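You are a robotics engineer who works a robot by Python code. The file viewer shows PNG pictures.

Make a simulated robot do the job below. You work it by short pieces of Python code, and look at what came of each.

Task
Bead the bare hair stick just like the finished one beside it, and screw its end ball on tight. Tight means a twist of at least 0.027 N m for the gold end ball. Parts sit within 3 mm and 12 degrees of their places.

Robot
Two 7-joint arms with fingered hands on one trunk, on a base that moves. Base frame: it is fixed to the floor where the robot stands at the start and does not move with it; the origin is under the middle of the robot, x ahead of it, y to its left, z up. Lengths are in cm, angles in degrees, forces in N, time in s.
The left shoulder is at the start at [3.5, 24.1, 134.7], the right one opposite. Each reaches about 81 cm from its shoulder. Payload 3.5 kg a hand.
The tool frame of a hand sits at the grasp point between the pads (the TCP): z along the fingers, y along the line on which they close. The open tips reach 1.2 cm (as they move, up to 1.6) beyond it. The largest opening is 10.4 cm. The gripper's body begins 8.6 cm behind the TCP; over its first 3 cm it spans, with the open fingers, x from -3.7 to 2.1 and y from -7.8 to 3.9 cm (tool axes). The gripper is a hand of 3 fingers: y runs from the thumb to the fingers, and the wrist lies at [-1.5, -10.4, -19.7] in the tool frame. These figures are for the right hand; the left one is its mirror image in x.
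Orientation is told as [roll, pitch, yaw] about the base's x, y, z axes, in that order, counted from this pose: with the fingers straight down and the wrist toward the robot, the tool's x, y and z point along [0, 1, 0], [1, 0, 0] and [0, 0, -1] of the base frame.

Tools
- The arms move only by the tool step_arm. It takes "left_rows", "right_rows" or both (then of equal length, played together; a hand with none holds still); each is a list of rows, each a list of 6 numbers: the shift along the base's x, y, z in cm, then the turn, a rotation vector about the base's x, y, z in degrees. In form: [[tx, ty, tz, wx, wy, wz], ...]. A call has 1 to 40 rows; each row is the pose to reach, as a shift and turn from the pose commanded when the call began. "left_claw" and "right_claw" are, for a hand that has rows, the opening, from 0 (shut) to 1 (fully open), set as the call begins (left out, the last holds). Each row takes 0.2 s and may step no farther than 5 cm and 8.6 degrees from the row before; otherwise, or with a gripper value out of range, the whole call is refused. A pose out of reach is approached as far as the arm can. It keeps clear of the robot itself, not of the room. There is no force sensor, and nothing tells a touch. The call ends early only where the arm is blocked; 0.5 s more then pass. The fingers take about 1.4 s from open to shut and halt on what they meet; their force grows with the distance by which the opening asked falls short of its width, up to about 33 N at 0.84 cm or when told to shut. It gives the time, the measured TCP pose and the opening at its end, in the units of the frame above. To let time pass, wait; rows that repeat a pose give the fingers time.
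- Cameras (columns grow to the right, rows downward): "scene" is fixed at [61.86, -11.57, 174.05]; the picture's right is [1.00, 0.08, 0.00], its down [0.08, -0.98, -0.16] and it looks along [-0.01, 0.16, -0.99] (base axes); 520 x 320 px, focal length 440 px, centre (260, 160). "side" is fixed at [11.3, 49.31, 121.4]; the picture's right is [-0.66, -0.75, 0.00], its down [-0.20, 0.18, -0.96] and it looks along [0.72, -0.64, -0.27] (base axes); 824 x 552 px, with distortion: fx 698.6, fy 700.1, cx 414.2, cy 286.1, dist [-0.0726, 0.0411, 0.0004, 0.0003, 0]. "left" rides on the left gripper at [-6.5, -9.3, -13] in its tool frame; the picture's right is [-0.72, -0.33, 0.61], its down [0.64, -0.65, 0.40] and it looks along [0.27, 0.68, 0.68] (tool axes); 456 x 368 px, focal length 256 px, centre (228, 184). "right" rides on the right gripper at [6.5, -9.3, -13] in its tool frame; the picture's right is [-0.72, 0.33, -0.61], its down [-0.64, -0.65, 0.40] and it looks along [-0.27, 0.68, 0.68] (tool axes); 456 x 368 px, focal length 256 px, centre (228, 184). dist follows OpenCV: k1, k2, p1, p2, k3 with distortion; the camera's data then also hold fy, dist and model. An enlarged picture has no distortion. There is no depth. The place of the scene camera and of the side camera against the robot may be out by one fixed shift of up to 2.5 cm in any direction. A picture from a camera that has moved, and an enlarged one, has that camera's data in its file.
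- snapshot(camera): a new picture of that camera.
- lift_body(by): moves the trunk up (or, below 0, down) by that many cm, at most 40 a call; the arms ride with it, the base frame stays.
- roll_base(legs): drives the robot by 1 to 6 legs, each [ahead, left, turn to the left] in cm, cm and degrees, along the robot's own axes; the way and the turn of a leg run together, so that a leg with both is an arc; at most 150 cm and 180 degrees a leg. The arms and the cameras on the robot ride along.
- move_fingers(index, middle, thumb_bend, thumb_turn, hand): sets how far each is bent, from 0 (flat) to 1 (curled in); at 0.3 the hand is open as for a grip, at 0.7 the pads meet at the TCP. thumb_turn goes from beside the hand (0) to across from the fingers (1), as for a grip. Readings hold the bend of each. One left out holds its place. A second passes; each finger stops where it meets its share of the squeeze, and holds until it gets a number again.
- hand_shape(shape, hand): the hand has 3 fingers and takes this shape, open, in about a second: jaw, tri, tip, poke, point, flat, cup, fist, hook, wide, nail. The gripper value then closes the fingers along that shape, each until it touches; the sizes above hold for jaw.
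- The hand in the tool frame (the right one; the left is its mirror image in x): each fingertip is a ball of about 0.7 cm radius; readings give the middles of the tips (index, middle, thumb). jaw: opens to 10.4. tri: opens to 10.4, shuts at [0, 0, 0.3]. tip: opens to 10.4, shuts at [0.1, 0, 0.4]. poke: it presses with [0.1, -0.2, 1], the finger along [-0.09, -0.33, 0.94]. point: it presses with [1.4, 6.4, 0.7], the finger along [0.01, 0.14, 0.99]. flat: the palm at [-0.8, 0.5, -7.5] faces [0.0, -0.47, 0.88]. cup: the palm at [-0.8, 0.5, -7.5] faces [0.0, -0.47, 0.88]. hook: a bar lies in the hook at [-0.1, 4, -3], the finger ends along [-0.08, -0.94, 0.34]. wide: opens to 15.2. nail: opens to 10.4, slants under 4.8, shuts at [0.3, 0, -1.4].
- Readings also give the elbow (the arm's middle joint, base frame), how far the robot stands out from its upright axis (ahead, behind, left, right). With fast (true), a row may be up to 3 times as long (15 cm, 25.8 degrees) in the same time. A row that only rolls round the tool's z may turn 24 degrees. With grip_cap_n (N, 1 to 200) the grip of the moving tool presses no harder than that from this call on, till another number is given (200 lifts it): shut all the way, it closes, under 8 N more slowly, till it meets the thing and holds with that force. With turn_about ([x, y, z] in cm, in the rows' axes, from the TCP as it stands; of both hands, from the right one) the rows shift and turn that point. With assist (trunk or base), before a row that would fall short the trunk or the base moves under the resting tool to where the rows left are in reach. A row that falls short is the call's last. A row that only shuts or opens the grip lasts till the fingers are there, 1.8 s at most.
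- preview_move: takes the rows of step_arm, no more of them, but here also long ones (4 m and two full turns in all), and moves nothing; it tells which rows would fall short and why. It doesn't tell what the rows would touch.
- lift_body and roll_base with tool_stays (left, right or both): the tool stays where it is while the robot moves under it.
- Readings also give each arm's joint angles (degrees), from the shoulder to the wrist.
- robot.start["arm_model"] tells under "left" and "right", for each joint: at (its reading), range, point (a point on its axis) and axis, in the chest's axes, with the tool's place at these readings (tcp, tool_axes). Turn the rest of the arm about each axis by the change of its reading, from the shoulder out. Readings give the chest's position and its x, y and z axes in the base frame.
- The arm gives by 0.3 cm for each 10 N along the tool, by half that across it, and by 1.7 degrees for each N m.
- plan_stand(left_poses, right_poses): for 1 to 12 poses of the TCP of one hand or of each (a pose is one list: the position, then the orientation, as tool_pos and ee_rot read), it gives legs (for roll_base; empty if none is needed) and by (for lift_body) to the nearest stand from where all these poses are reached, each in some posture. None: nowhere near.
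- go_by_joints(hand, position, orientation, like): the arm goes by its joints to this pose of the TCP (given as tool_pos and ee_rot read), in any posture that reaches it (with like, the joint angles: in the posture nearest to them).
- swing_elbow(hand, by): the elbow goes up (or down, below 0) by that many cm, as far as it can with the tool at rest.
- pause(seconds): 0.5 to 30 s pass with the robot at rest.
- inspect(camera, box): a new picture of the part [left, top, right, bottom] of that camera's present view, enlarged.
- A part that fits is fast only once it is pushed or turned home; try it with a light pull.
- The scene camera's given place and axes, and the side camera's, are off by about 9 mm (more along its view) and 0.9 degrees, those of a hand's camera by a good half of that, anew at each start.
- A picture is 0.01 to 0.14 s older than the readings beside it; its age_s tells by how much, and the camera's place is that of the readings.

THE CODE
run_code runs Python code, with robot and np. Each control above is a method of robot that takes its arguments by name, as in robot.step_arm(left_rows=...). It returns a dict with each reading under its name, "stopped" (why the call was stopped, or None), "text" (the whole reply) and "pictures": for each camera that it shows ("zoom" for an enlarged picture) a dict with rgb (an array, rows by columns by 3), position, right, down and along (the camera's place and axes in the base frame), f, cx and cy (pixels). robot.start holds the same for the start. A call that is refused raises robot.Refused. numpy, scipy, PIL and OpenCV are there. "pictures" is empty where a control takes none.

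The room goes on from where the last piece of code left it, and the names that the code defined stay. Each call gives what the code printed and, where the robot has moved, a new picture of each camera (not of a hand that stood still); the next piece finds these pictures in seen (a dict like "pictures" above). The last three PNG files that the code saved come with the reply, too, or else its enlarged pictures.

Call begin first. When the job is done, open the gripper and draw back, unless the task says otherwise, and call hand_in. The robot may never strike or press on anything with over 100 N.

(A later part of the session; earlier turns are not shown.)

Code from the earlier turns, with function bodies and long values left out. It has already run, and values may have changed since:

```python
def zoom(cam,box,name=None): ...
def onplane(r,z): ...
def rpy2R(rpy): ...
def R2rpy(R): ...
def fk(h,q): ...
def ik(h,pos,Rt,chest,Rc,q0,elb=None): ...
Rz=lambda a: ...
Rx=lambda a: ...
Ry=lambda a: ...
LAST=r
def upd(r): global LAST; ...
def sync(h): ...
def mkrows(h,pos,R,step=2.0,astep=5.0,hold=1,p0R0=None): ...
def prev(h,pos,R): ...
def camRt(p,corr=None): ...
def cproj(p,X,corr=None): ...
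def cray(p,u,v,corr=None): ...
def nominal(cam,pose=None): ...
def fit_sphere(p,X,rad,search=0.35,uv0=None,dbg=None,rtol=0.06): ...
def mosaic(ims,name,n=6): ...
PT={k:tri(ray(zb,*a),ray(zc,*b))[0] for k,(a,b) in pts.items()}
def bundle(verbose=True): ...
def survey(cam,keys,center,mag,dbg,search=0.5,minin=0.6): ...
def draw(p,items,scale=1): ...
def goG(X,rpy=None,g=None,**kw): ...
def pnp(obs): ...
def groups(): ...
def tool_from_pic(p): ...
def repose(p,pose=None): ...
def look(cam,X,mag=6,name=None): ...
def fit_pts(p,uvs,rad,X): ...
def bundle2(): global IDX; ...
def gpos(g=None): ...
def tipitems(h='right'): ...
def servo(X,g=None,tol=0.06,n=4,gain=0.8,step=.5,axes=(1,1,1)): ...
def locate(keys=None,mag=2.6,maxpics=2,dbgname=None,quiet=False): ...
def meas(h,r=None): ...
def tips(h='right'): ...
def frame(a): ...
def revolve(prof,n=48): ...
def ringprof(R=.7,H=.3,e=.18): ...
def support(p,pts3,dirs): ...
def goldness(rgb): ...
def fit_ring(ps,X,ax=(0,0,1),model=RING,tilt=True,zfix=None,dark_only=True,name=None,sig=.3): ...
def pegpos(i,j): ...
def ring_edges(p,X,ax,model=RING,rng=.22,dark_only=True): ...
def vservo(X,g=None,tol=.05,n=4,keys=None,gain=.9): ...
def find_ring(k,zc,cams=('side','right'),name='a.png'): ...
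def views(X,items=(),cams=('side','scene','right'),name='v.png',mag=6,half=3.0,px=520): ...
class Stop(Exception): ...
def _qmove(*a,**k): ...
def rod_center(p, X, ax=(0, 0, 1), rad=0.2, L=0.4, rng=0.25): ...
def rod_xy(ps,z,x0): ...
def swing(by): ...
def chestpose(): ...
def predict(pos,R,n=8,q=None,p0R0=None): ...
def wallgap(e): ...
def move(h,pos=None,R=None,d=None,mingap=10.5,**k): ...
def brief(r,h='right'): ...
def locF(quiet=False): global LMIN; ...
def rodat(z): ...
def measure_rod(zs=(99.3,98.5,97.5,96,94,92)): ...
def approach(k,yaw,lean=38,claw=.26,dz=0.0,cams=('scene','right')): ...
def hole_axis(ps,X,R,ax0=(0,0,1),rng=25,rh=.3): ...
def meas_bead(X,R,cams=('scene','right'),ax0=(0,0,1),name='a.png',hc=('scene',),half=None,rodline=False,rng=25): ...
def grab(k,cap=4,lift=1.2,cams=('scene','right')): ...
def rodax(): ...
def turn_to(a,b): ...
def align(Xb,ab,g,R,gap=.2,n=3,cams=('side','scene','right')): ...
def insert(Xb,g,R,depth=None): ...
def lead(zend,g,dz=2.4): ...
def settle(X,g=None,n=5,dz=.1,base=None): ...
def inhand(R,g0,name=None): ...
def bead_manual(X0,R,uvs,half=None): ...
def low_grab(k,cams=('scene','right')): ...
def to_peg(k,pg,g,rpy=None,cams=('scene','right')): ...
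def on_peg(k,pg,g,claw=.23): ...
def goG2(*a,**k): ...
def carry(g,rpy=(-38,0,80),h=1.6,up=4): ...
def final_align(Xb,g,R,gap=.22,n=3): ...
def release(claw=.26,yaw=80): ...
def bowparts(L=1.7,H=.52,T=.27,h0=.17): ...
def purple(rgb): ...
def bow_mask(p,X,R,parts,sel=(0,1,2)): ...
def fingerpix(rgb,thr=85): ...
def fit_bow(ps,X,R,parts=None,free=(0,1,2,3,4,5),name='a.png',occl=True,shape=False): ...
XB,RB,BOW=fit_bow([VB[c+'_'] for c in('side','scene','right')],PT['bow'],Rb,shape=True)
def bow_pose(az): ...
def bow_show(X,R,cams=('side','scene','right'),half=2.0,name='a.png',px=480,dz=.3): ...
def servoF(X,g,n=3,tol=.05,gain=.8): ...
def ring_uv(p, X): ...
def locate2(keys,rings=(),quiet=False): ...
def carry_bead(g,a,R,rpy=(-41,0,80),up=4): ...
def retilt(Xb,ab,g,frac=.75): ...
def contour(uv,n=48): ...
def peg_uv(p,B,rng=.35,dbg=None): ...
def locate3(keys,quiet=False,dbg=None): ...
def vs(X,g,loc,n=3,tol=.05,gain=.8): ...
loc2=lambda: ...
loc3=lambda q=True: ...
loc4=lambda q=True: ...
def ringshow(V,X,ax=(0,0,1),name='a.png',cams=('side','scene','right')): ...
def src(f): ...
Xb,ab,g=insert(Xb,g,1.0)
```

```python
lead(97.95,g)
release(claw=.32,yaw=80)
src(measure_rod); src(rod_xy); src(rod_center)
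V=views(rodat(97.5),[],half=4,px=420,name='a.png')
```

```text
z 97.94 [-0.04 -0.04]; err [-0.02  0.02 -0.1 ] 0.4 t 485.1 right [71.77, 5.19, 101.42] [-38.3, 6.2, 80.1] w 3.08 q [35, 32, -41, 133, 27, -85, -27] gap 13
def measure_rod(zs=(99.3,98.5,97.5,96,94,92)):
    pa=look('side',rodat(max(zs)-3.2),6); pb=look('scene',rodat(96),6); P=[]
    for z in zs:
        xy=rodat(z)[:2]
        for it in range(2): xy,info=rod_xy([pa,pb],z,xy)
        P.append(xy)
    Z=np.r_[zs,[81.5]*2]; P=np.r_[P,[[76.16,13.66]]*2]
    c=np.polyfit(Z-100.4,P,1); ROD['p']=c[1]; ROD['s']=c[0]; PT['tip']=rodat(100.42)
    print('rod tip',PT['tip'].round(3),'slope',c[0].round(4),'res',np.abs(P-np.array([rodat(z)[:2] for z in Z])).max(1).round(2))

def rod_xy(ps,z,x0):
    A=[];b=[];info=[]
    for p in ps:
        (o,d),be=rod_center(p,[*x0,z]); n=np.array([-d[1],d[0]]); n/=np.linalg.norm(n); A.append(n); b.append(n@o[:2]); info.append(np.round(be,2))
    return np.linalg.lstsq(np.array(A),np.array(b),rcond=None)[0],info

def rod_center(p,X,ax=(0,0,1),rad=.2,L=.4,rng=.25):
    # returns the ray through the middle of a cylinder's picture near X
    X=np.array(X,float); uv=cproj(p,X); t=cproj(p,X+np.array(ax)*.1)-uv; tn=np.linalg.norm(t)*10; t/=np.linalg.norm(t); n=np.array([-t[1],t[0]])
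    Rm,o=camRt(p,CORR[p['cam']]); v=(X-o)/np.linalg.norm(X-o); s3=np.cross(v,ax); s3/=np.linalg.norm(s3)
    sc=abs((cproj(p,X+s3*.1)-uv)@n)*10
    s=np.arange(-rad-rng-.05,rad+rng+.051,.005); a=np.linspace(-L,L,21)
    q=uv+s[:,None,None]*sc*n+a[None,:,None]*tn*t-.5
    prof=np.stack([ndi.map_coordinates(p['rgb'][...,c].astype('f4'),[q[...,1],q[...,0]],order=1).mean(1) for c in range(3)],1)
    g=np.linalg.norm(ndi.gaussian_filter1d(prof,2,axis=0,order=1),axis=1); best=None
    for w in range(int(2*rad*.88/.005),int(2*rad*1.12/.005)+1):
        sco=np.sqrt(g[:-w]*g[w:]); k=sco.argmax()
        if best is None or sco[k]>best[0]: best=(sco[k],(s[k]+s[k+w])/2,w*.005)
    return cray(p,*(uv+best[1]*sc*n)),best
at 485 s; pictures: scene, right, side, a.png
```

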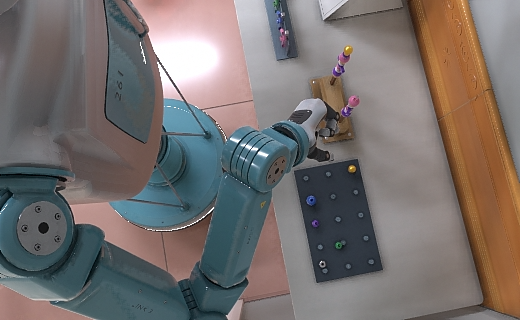

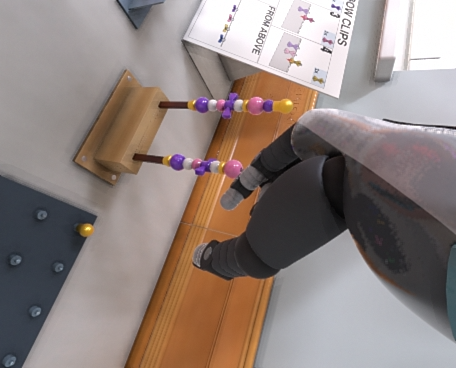

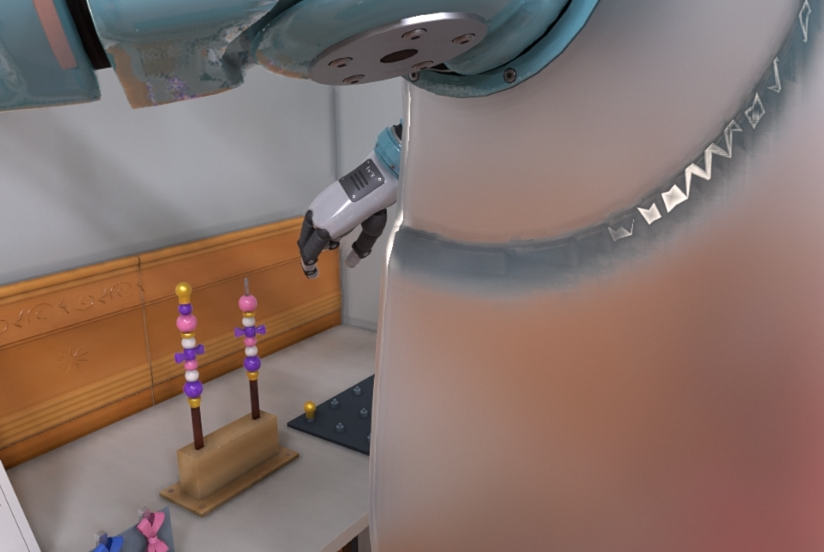

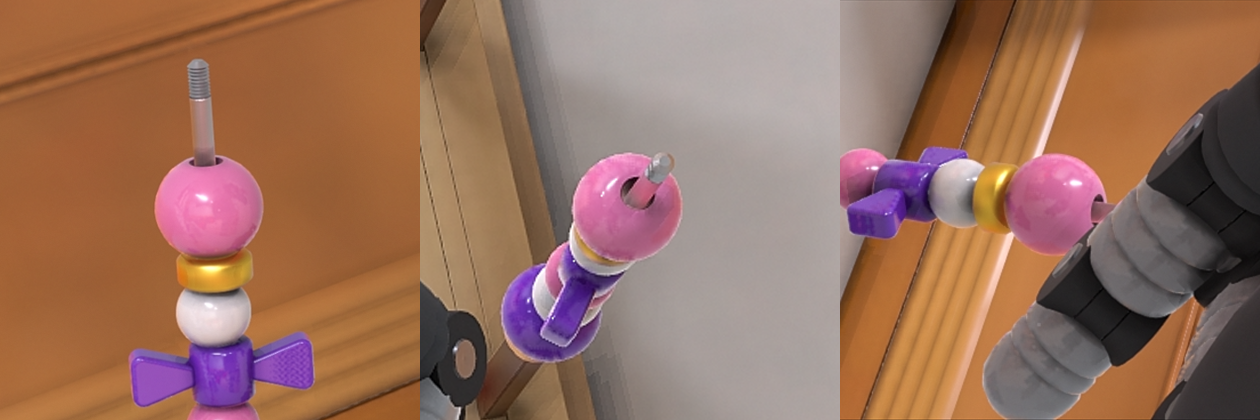

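```python
measure_rod(zs=(99.9,99.6,99.3))
src(views); src(approach); src(grab); src(meas_bead)
V=views(PT['tip'],[(PT['tip']-[0,0,.2],.2,'r')] if False else [],half=1.2,px=420,name=None,cams=('side','scene'))
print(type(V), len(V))
```

```text
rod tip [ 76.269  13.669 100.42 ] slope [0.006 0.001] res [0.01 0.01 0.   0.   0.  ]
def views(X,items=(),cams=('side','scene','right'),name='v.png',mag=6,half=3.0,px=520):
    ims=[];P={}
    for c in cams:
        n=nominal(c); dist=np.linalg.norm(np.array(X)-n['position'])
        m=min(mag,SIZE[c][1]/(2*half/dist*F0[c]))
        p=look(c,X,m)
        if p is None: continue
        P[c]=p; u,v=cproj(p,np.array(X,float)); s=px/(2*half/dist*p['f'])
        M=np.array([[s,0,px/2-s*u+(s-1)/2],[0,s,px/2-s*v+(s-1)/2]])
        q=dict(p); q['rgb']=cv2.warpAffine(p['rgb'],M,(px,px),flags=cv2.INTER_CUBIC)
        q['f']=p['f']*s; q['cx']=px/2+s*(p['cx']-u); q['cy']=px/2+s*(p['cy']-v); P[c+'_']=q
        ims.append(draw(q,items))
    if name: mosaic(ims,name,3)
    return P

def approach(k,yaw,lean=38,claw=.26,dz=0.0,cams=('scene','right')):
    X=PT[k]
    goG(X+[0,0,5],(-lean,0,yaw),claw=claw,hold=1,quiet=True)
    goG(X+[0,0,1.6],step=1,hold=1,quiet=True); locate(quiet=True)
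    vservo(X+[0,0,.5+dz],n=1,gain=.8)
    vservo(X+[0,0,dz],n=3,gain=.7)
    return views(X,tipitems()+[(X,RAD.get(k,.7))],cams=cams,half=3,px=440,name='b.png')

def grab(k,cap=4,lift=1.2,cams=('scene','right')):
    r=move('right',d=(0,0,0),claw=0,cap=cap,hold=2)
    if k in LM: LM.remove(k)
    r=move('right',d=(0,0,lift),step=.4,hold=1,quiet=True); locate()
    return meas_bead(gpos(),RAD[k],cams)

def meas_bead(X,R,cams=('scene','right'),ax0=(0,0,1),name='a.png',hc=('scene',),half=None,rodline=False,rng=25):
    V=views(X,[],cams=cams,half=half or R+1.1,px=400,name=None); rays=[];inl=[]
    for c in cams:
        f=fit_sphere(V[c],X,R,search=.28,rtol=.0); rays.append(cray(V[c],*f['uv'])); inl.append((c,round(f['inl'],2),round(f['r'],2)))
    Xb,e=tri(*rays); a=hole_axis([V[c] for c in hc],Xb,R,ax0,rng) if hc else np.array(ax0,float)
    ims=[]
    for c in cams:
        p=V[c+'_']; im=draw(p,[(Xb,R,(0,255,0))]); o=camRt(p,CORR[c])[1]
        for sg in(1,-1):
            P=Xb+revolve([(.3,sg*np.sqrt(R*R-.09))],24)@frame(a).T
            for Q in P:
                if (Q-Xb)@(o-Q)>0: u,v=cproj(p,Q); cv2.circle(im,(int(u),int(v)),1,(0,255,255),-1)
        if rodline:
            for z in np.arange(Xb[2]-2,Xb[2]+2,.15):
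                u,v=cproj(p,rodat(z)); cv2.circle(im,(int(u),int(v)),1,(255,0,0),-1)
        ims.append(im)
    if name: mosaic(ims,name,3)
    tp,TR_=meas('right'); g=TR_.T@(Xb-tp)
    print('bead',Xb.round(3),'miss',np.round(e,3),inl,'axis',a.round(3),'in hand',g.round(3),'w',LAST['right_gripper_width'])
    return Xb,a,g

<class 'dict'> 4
at 485 s; pictures: 1145_zoom.png, 1146_zoom.png, 1147_zoom.png
```

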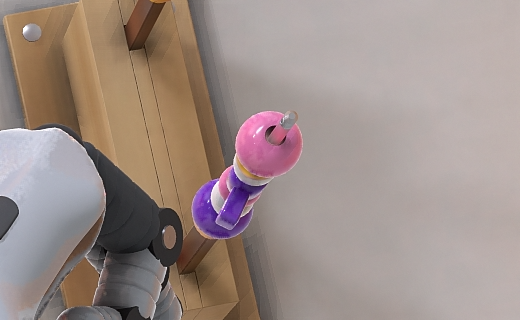

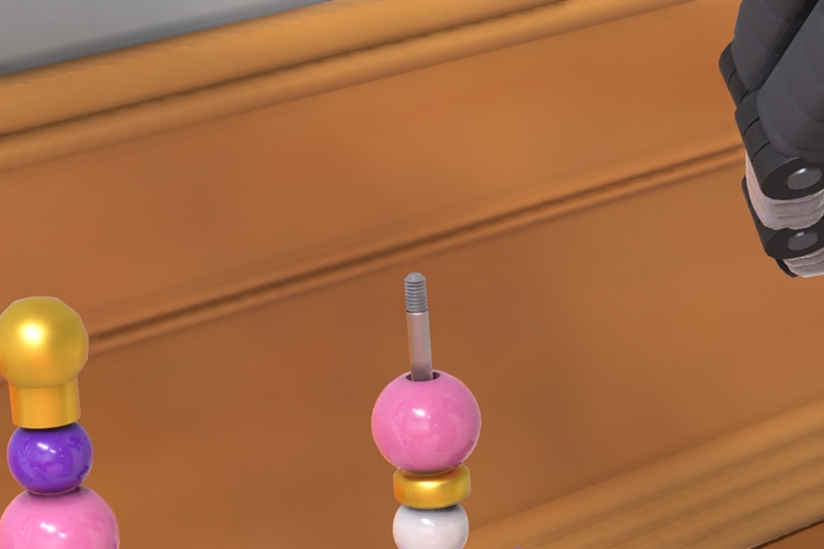

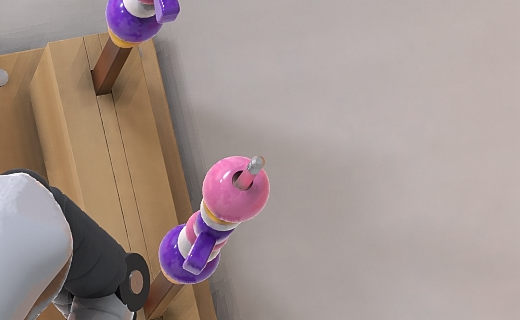

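```python
goG2((73,0,92),(-41,0,55),claw=.23,step=3,quiet=True)
approach('spurple',45,lean=41,claw=.23)
```

```text
vservo 1 rest [ 0.015 -0.041  0.174] est-cmd [ 0.04 -0.12 -0.15]
vservo 3 rest [ 0.01  -0.024 -0.032] est-cmd [ 0.05 -0.17 -0.13]
at 493 s; pictures: scene, right, side, b.png
```

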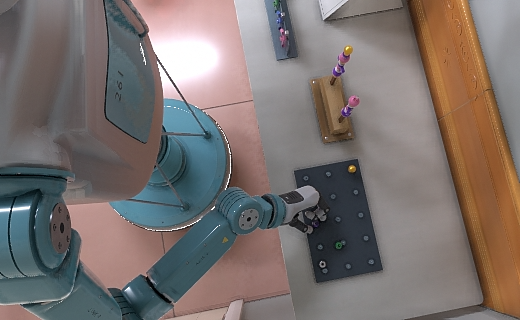

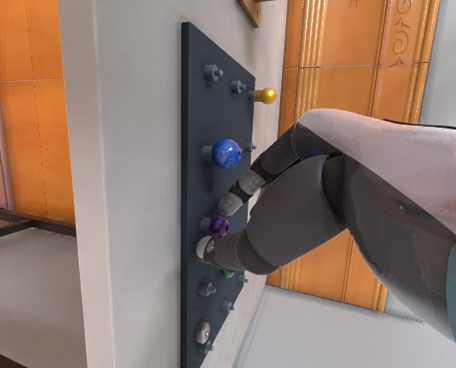

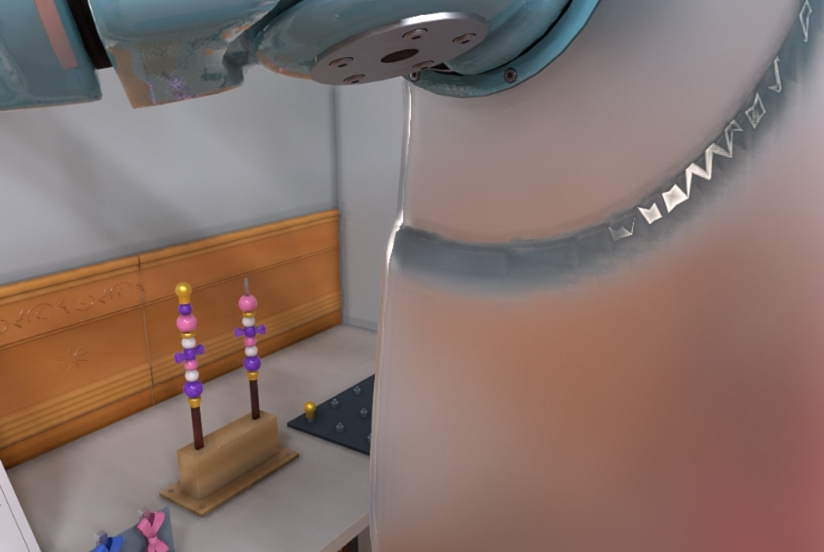

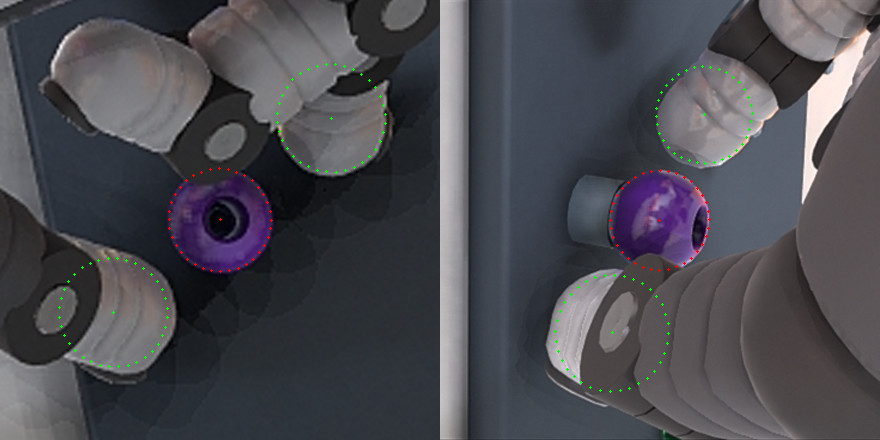

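```python
Xb,ab,g=grab('spurple')
```

```text
err [ 0.11 -0.15 -0.12] 0.4 t 494.4 right [72.4, -7.94, 80.08] [-40.9, 0.0, 45.4] w 0.64 q [2, 33, -36, 109, -20, -52, 6] gap 14
locate ['blue', 'end'] d [-0.01 -0.08  0.11  0.01 -0.01  0.04] rms 0.001 est-cmd [-0.04 -0.14 -0.12]
bead [72.529 -8.174 81.069] miss [0.009 0.009] [('scene', np.float64(0.6), np.float64(0.68)), ('right', np.float64(0.35), np.float64(0.69))] axis [ 0.031 -0.012  0.999] in hand [-0.136  0.018  0.408] w 0.66
at 496 s; pictures: scene, right, side, a.png
```

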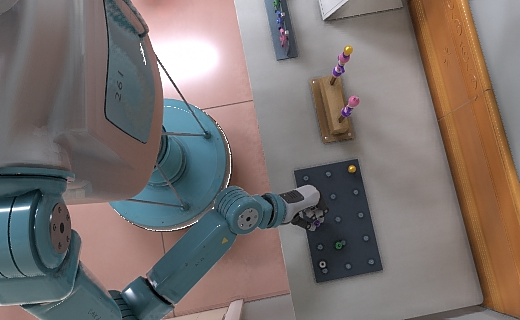

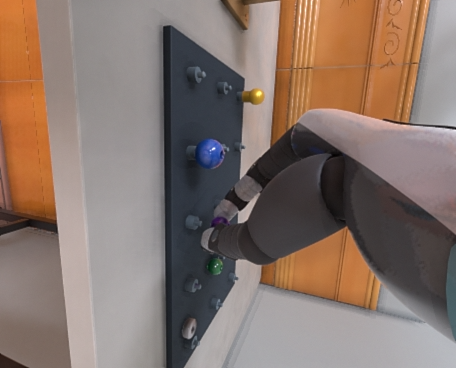

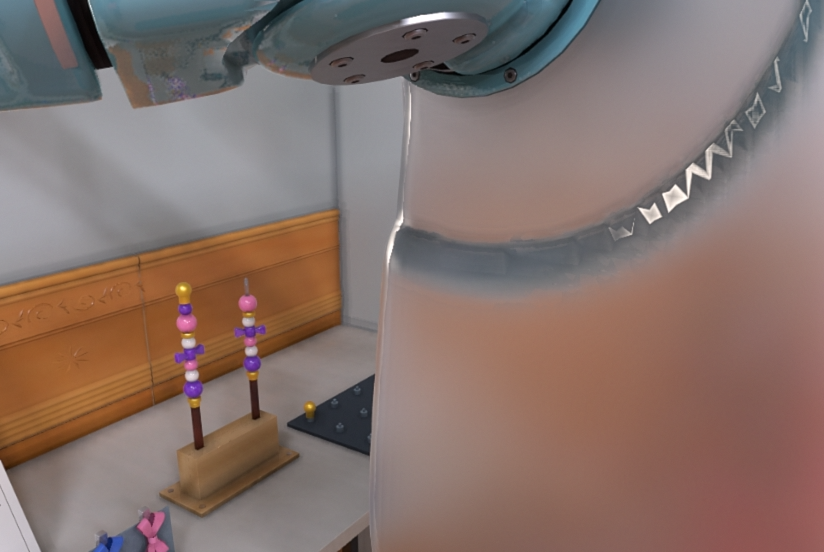

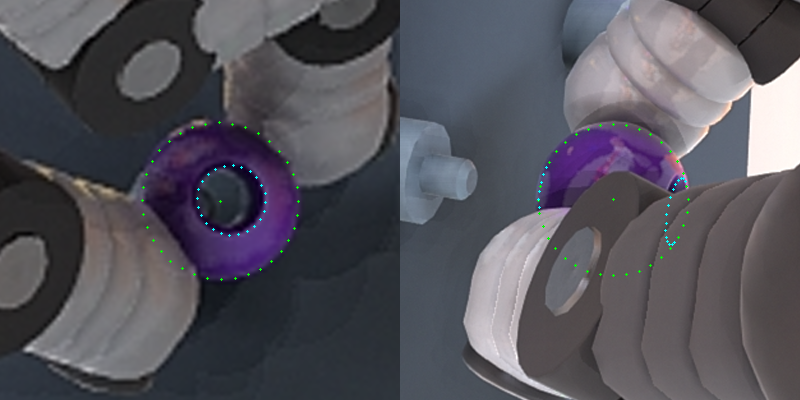

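```python
Xb,ab,g=carry_bead(g,ab,.68,rpy=(-41,0,80),up=4)
print(Xb-rodat(Xb[2]))
```

```text
rpy [-42.4  -0.6  80. ]
err [-0.03 -0.07 -0.16] 0.3 t 501.4 right [75.87, 13.64, 101.95] [-42.1, -0.5, 80.1] w 0.66 q [38, 18, -45, 120, 17, -77, -28] gap 20
bead [ 76.265  13.494 101.79 ] miss [0.016 0.053 0.041] [('side', np.float64(0.38), np.float64(0.69)), ('scene', np.float64(0.76), np.float64(0.67)), ('right', np.float64(0.43), np.float64(0.66))] axis [-0.029 -0.067  0.997] in hand [-0.114  0.013  0.38 ] w 0.66
[-0.012 -0.176  0.   ]
at 501 s; pictures: scene, right, side, a.png
```

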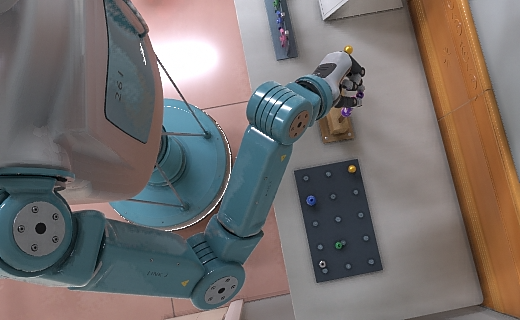

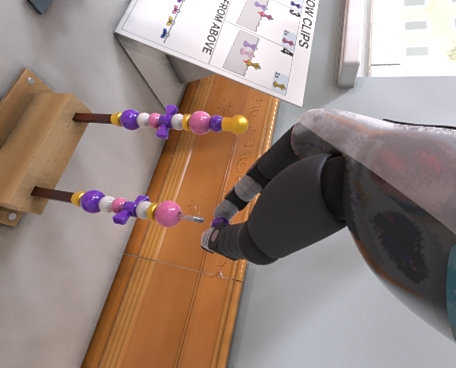

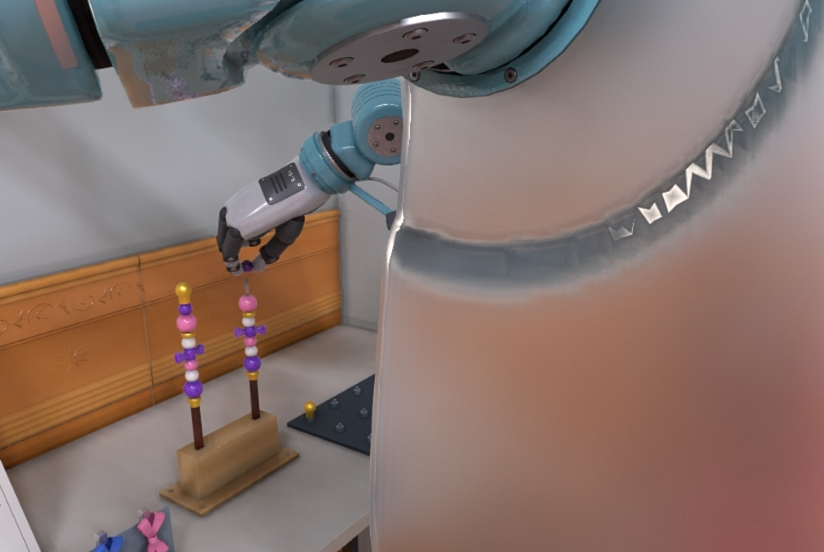

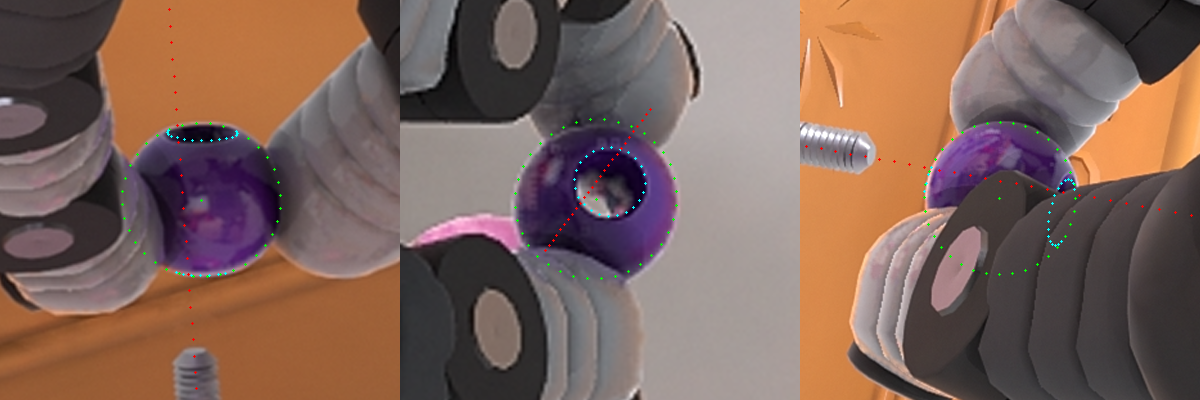

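```python
Xb,g=final_align(Xb,g,.68)
```

```text
bead [ 76.326  13.706 101.268] miss [0.03  0.043 0.017] [('side', np.float64(0.46), np.float64(0.69)), ('scene', np.float64(0.72), np.float64(0.67)), ('right', np.float64(0.44), np.float64(0.68))] axis [0.006 0.    1.   ] in hand [-0.132  0.032  0.408] w 0.66
bead [ 76.22   13.616 101.275] miss [0.025 0.041 0.02 ] [('side', np.float64(0.44), np.float64(0.69)), ('scene', np.float64(0.76), np.float64(0.67)), ('right', np.float64(0.42), np.float64(0.69))] axis [0.006 0.    1.   ] in hand [-0.135  0.011  0.387] w 0.66
bead [ 76.312  13.708 101.268] miss [0.028 0.042 0.022] [('side', np.float64(0.47), np.float64(0.69)), ('scene', np.float64(0.75), np.float64(0.67)), ('right', np.float64(0.49), np.float64(0.68))] axis [0.006 0.    1.   ] in hand [-0.126  0.002  0.379] w 0.66
off [0.039 0.038]
at 503 s; pictures: scene, right, side, b.png
```

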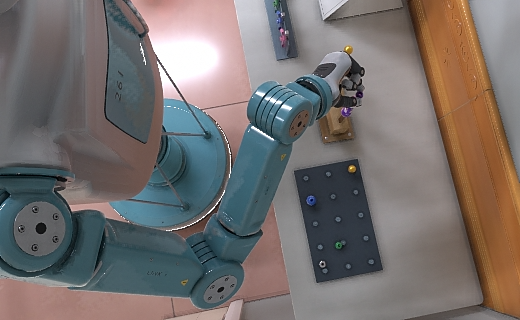

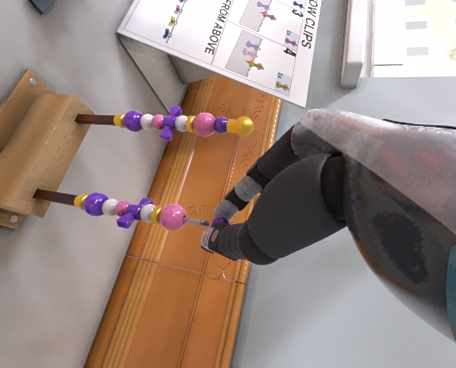

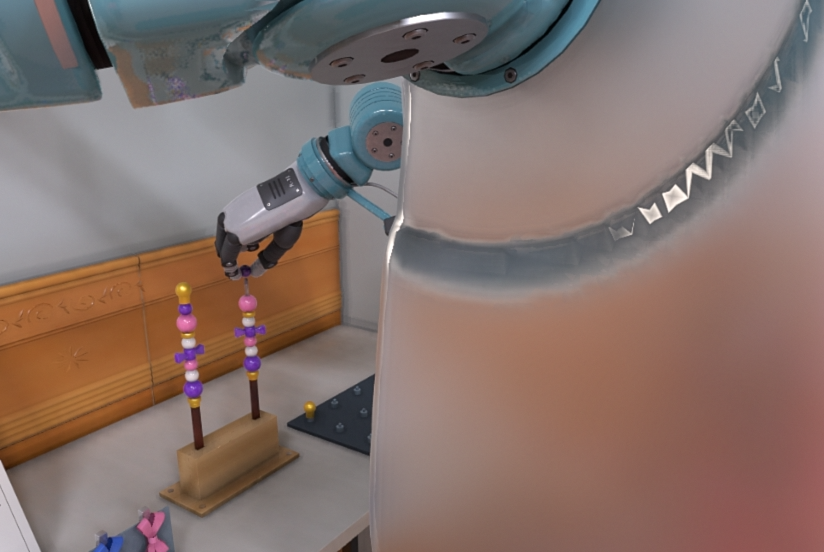

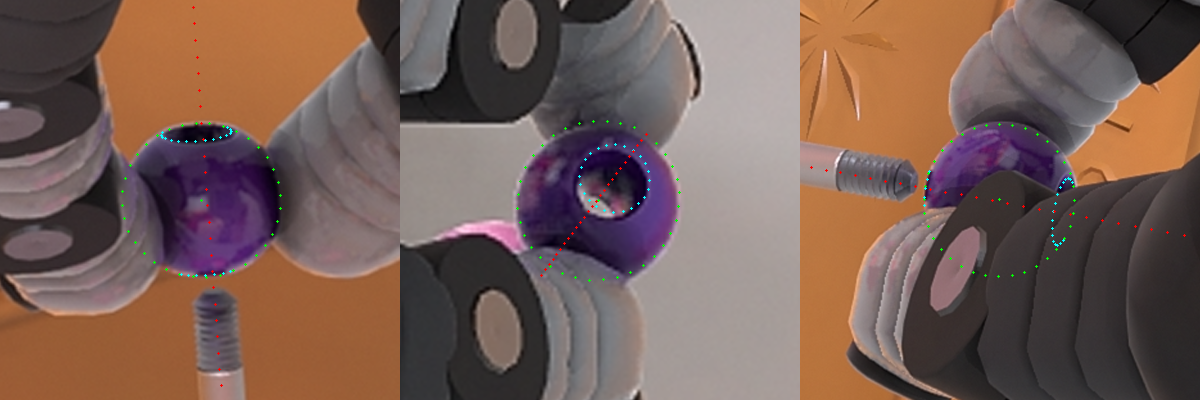

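```python
d=rodat(99.5)-Xb; d[:2]*=.5
_qmove(d,step=.3,hold=1); locF(True)
Xb,ab,g=meas_bead(gpos(g),.68,('side','scene','right'),rodax(),rodline=True,hc=())
```

```text
bead [76.274 13.693 99.495] miss [0.019 0.032 0.019] [('side', np.float64(0.47), np.float64(0.67)), ('scene', np.float64(0.64), np.float64(0.66)), ('right', np.float64(0.46), np.float64(0.68))] axis [0.006 0.    1.   ] in hand [-0.133  0.013  0.377] w 0.66
at 505 s; pictures: scene, right, side, a.png
```

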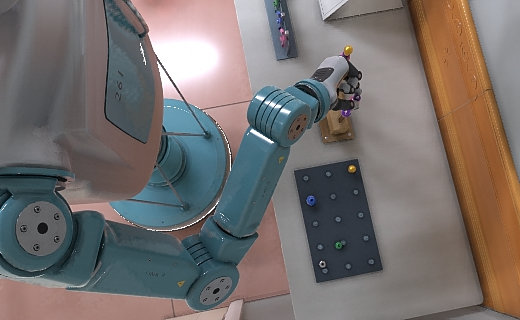

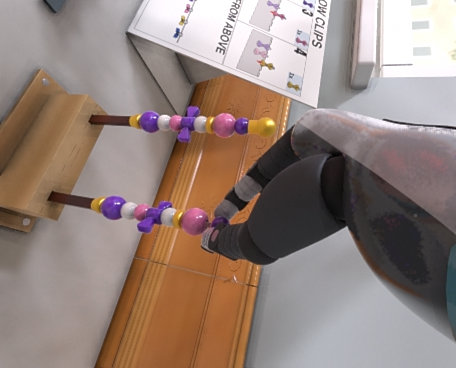

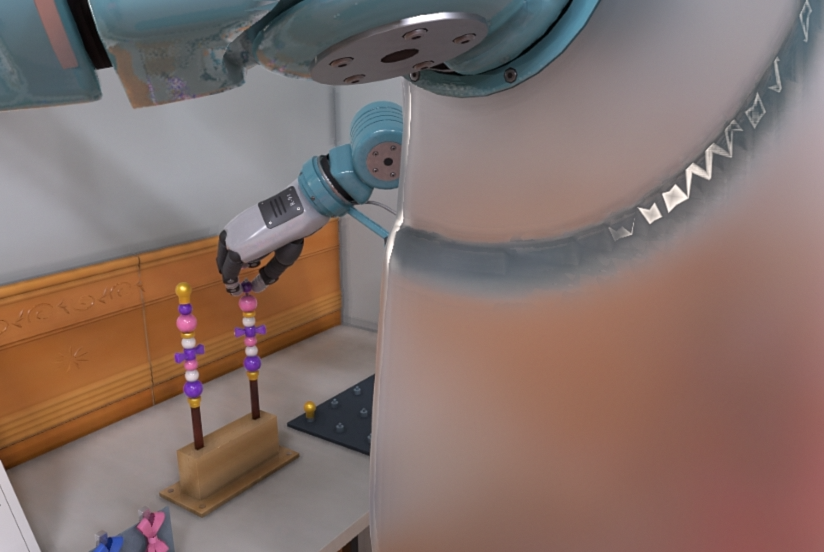

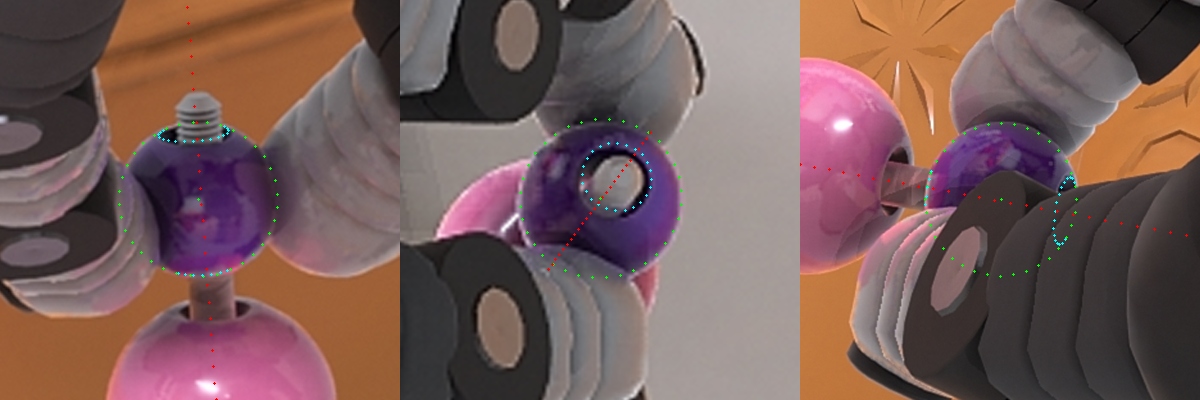

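```python
_qmove(np.array([0,0,-.15]),step=.2,hold=1)
release(claw=.25,yaw=80)
V=views(rodat(95.5),[],half=7,px=600,name='a.png',cams=('side','scene'))
src(fit_bow); src(bow_show); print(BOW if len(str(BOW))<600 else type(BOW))
```

```text
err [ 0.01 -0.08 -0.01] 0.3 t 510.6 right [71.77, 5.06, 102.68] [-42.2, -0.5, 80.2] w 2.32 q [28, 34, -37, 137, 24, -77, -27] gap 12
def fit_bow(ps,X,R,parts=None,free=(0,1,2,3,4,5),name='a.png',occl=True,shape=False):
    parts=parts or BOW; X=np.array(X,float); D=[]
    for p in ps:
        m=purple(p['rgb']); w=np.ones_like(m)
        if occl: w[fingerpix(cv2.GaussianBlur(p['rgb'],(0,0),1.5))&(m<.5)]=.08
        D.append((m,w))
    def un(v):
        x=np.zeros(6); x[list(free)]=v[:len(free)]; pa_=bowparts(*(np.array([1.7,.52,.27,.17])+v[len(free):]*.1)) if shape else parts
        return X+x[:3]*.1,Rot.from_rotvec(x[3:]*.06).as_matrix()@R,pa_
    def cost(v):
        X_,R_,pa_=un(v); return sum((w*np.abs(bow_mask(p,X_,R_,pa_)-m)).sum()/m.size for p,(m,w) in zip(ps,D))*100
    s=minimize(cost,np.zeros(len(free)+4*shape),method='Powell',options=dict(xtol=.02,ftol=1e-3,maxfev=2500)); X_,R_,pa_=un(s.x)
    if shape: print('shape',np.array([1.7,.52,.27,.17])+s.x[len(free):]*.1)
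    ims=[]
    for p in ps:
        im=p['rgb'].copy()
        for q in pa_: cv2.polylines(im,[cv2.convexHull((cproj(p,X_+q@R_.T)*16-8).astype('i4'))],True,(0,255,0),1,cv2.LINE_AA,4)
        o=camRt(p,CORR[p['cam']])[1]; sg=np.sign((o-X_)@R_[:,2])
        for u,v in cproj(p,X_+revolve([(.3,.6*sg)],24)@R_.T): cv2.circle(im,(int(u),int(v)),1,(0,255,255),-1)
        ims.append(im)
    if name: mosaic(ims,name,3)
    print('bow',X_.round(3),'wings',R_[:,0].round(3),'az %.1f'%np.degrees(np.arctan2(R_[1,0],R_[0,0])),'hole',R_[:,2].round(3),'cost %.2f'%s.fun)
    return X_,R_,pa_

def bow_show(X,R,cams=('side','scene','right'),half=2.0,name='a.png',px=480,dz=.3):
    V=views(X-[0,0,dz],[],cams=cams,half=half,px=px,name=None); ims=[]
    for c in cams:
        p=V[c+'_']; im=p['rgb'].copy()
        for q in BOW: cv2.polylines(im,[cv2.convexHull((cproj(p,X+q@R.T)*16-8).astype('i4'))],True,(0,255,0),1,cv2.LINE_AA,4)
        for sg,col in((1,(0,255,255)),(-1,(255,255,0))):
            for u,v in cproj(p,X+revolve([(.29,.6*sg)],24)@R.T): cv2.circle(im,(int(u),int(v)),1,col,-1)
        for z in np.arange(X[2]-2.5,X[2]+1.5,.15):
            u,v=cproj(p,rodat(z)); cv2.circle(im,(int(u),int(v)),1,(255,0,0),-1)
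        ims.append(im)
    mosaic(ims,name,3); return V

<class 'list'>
at 511 s; pictures: scene, right, side, a.png
```

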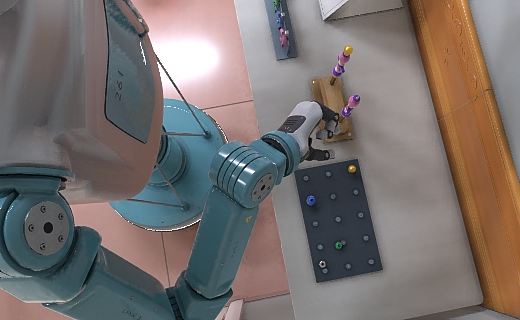

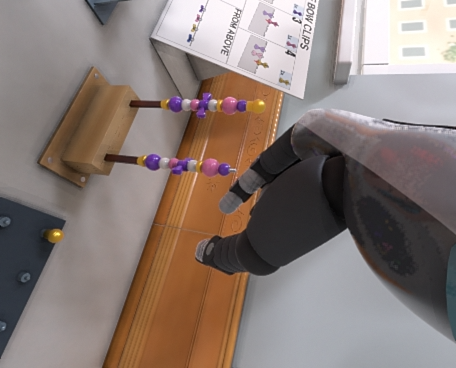

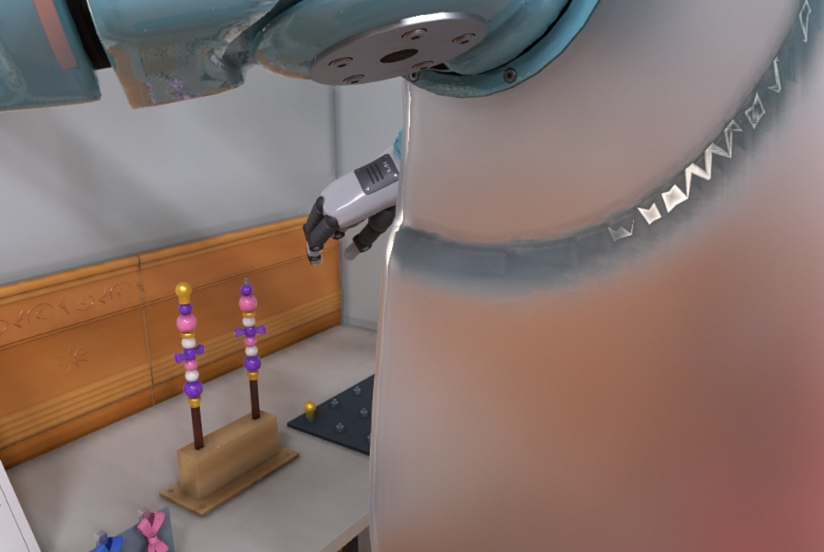

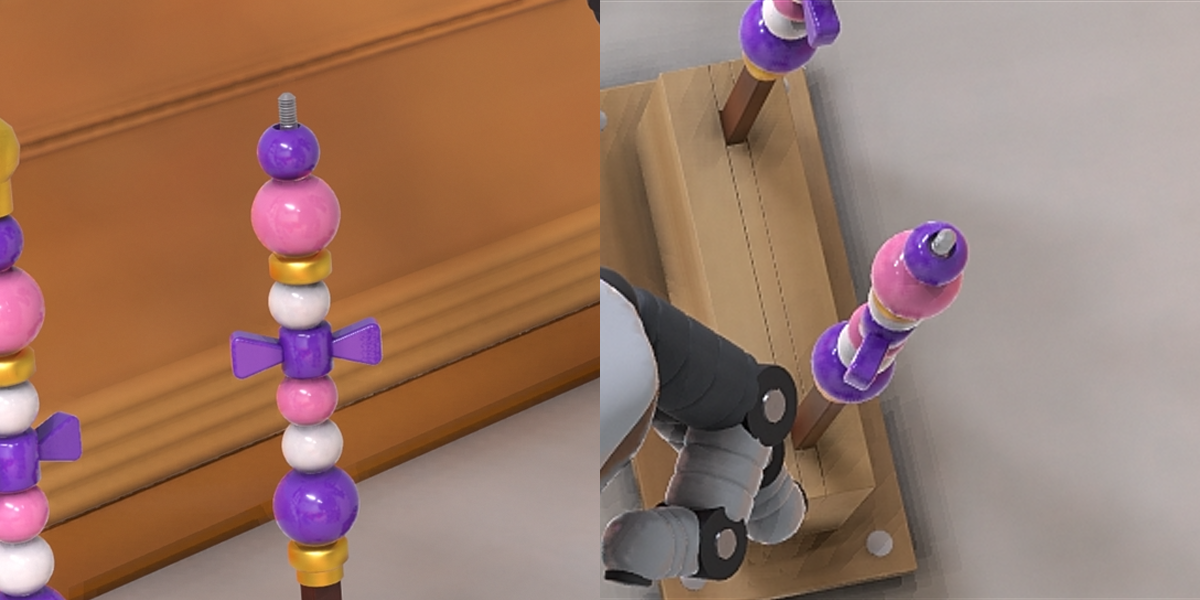

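```python
src(tips); src(tipitems); src(gpos); src(goG); src(_qmove); src(locF); src(servoF); src(move)
def bowfit(X,az,cams=('side','scene'),name='a.png'):
    V=views(X,[],cams=cams,half=2.1,px=400,name=None)
    return fit_bow([V[c+'_'] for c in cams],X,Rz(az),free=(0,1,2,5),occl=False,name=name)
locF()
XB,RB,_=bowfit(rodat(94.37),70,cams=('side','right','scene'))
XF,RF,_=bowfit(np.array([74.15,21.81,94.37]),104,cams=('side','right','scene'),name='b.png')
```

```text
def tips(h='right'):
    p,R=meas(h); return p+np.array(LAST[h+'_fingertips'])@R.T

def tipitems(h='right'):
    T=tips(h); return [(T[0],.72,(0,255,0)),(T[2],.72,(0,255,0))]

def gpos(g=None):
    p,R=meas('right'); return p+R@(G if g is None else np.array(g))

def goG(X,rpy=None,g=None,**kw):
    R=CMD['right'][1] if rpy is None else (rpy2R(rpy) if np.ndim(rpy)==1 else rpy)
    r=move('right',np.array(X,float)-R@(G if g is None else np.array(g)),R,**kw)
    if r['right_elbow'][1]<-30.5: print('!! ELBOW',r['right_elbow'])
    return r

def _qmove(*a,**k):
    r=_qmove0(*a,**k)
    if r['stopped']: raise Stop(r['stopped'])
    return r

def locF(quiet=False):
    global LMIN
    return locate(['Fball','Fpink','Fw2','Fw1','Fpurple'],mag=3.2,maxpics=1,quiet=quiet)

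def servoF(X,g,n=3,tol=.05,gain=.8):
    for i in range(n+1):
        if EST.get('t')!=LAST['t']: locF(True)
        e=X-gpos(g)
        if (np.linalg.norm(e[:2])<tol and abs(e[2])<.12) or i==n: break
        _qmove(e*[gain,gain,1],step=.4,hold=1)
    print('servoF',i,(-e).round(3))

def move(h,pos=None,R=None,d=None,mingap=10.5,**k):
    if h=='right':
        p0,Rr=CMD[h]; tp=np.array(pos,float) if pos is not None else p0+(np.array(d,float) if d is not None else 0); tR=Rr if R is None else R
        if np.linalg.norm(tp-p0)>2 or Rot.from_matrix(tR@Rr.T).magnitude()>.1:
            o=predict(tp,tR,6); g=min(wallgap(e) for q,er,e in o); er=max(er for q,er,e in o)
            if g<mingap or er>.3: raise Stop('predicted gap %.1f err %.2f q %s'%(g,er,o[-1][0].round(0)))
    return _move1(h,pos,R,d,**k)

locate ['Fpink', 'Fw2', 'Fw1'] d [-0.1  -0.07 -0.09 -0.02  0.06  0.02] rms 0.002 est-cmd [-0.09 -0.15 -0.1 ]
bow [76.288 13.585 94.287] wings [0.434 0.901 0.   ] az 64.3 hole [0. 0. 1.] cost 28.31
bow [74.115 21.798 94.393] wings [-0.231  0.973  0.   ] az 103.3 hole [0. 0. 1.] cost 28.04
at 511 s; pictures: a.png, b.png
```

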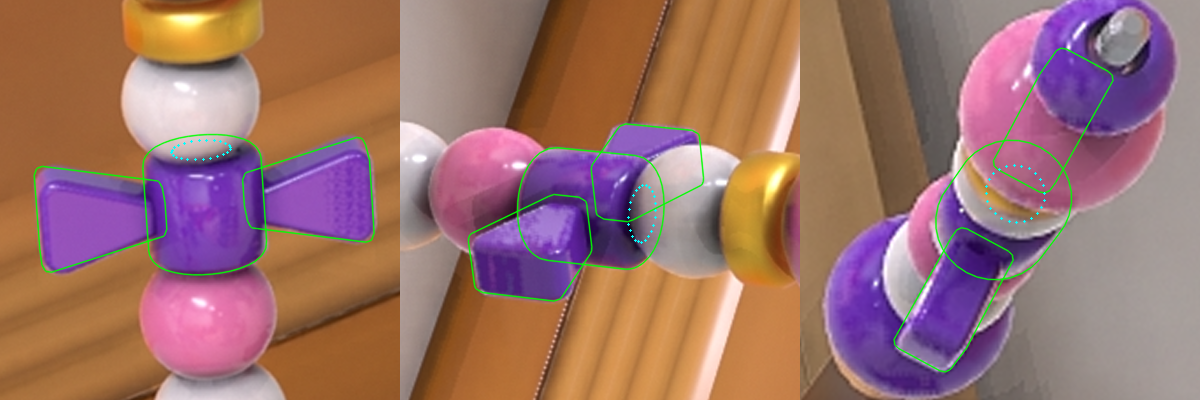

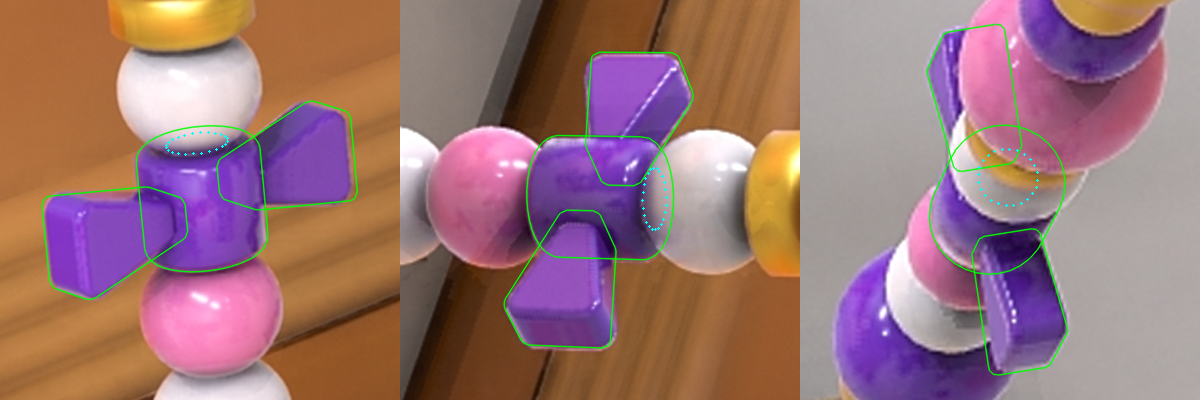

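```python
r=move('right',d=(0,0,0),claw=1.0,hold=6,quiet=True)
print(LAST['right_fingertips'])
GI=np.array(LAST['right_fingertips'][0])
AX=rodat(94.3)
def wingpt(az,r=1.45,lat=.97):
    a=np.radians(az+180); u=np.array([np.cos(a),np.sin(a),0]); n=np.array([np.sin(a),-np.cos(a),0])
    return AX+u*r+n*lat
print(wingpt(64)-AX,wingpt(104)-AX)
goG2(AX+[-4,-1.5,3],(-45,0,84),g=GI,step=2,hold=0,quiet=True)
goG2(wingpt(64,lat=1.9),g=GI,step=1,hold=1); locF()
print(gpos(GI)-AX)
V=views(AX,tipitems(),half=3.5,px=420,name='a.png')
```

```text
[[0.04, 5.39, 0.39], [-0.83, -0.43, -4.82], [-0.02, -6.01, 0.07]]
[-1.507 -0.878  0.   ] [-0.59  -1.642  0.   ]
err [ 0.02 -0.02 -0.16] 0.1 t 520.1 right [73.1, 7.84, 94.44] [-45.0, 0.1, 83.9] w 9.49 q [22, 32, -44, 124, 14, -60, -33] gap 14
locate ['Fw1', 'Fpurple'] d [ 0.03 -0.07  0.03 -0.02 -0.02 -0.01] rms 0.006 est-cmd [ 0.05 -0.09 -0.13]
[-2.286 -0.563 -0.14 ]
at 522 s; pictures: scene, right, side, a.png
```

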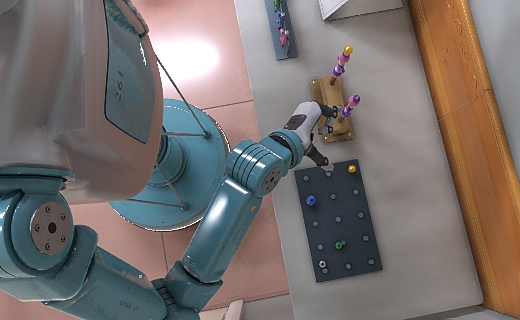

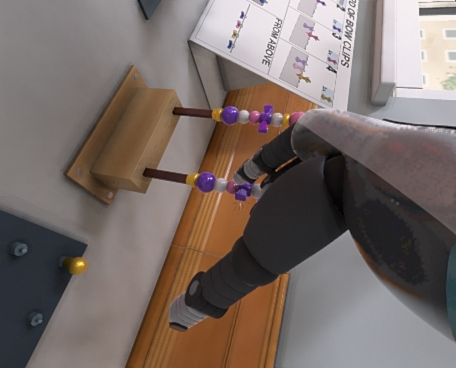

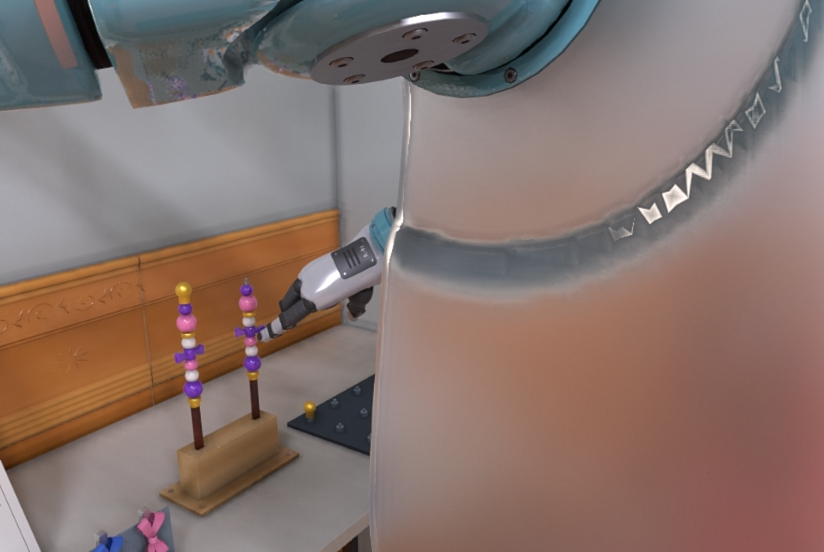

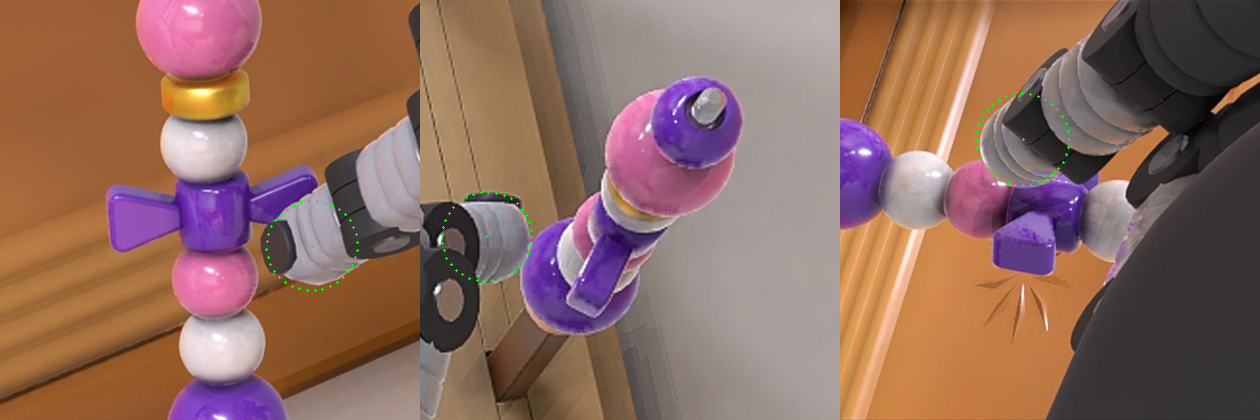

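```python
def path(P,g,step=.15,hold=1):
    # P: list of wanted (true) positions of tool point g; uses present estimate
    cur=gpos(g); rows=[]; a=np.zeros(3)
    for X in P:
        b=np.array(X)-cur; n=max(1,int(np.ceil(np.linalg.norm(b-a)/step)))
        rows+= [a+(b-a)*(i+1)/n for i in range(n)]; a=b
    return rows
for X in [wingpt(64,lat=1.15),wingpt(74),wingpt(84),wingpt(92)]:
    _qmove(X-gpos(GI)+[0,0,.03],step=.15,hold=1); locF(True); print((gpos(GI)-AX).round(2),(X-AX).round(2))
XB,RB,_=bowfit(rodat(94.3),90,cams=('side','scene'))
```

```text
[-1.68 -0.84 -0.01] [-1.67 -0.8   0.  ]
[-1.28 -1.11  0.09] [-1.33 -1.13  0.  ]
[-1.1  -1.34  0.01] [-1.12 -1.34  0.  ]
[-0.96 -1.48  0.01] [-0.92 -1.48  0.  ]
bow [76.587 13.55  94.265] wings [0.231 0.973 0.   ] az 76.6 hole [0. 0. 1.] cost 25.31
at 531 s; pictures: scene, right, side, a.png
```

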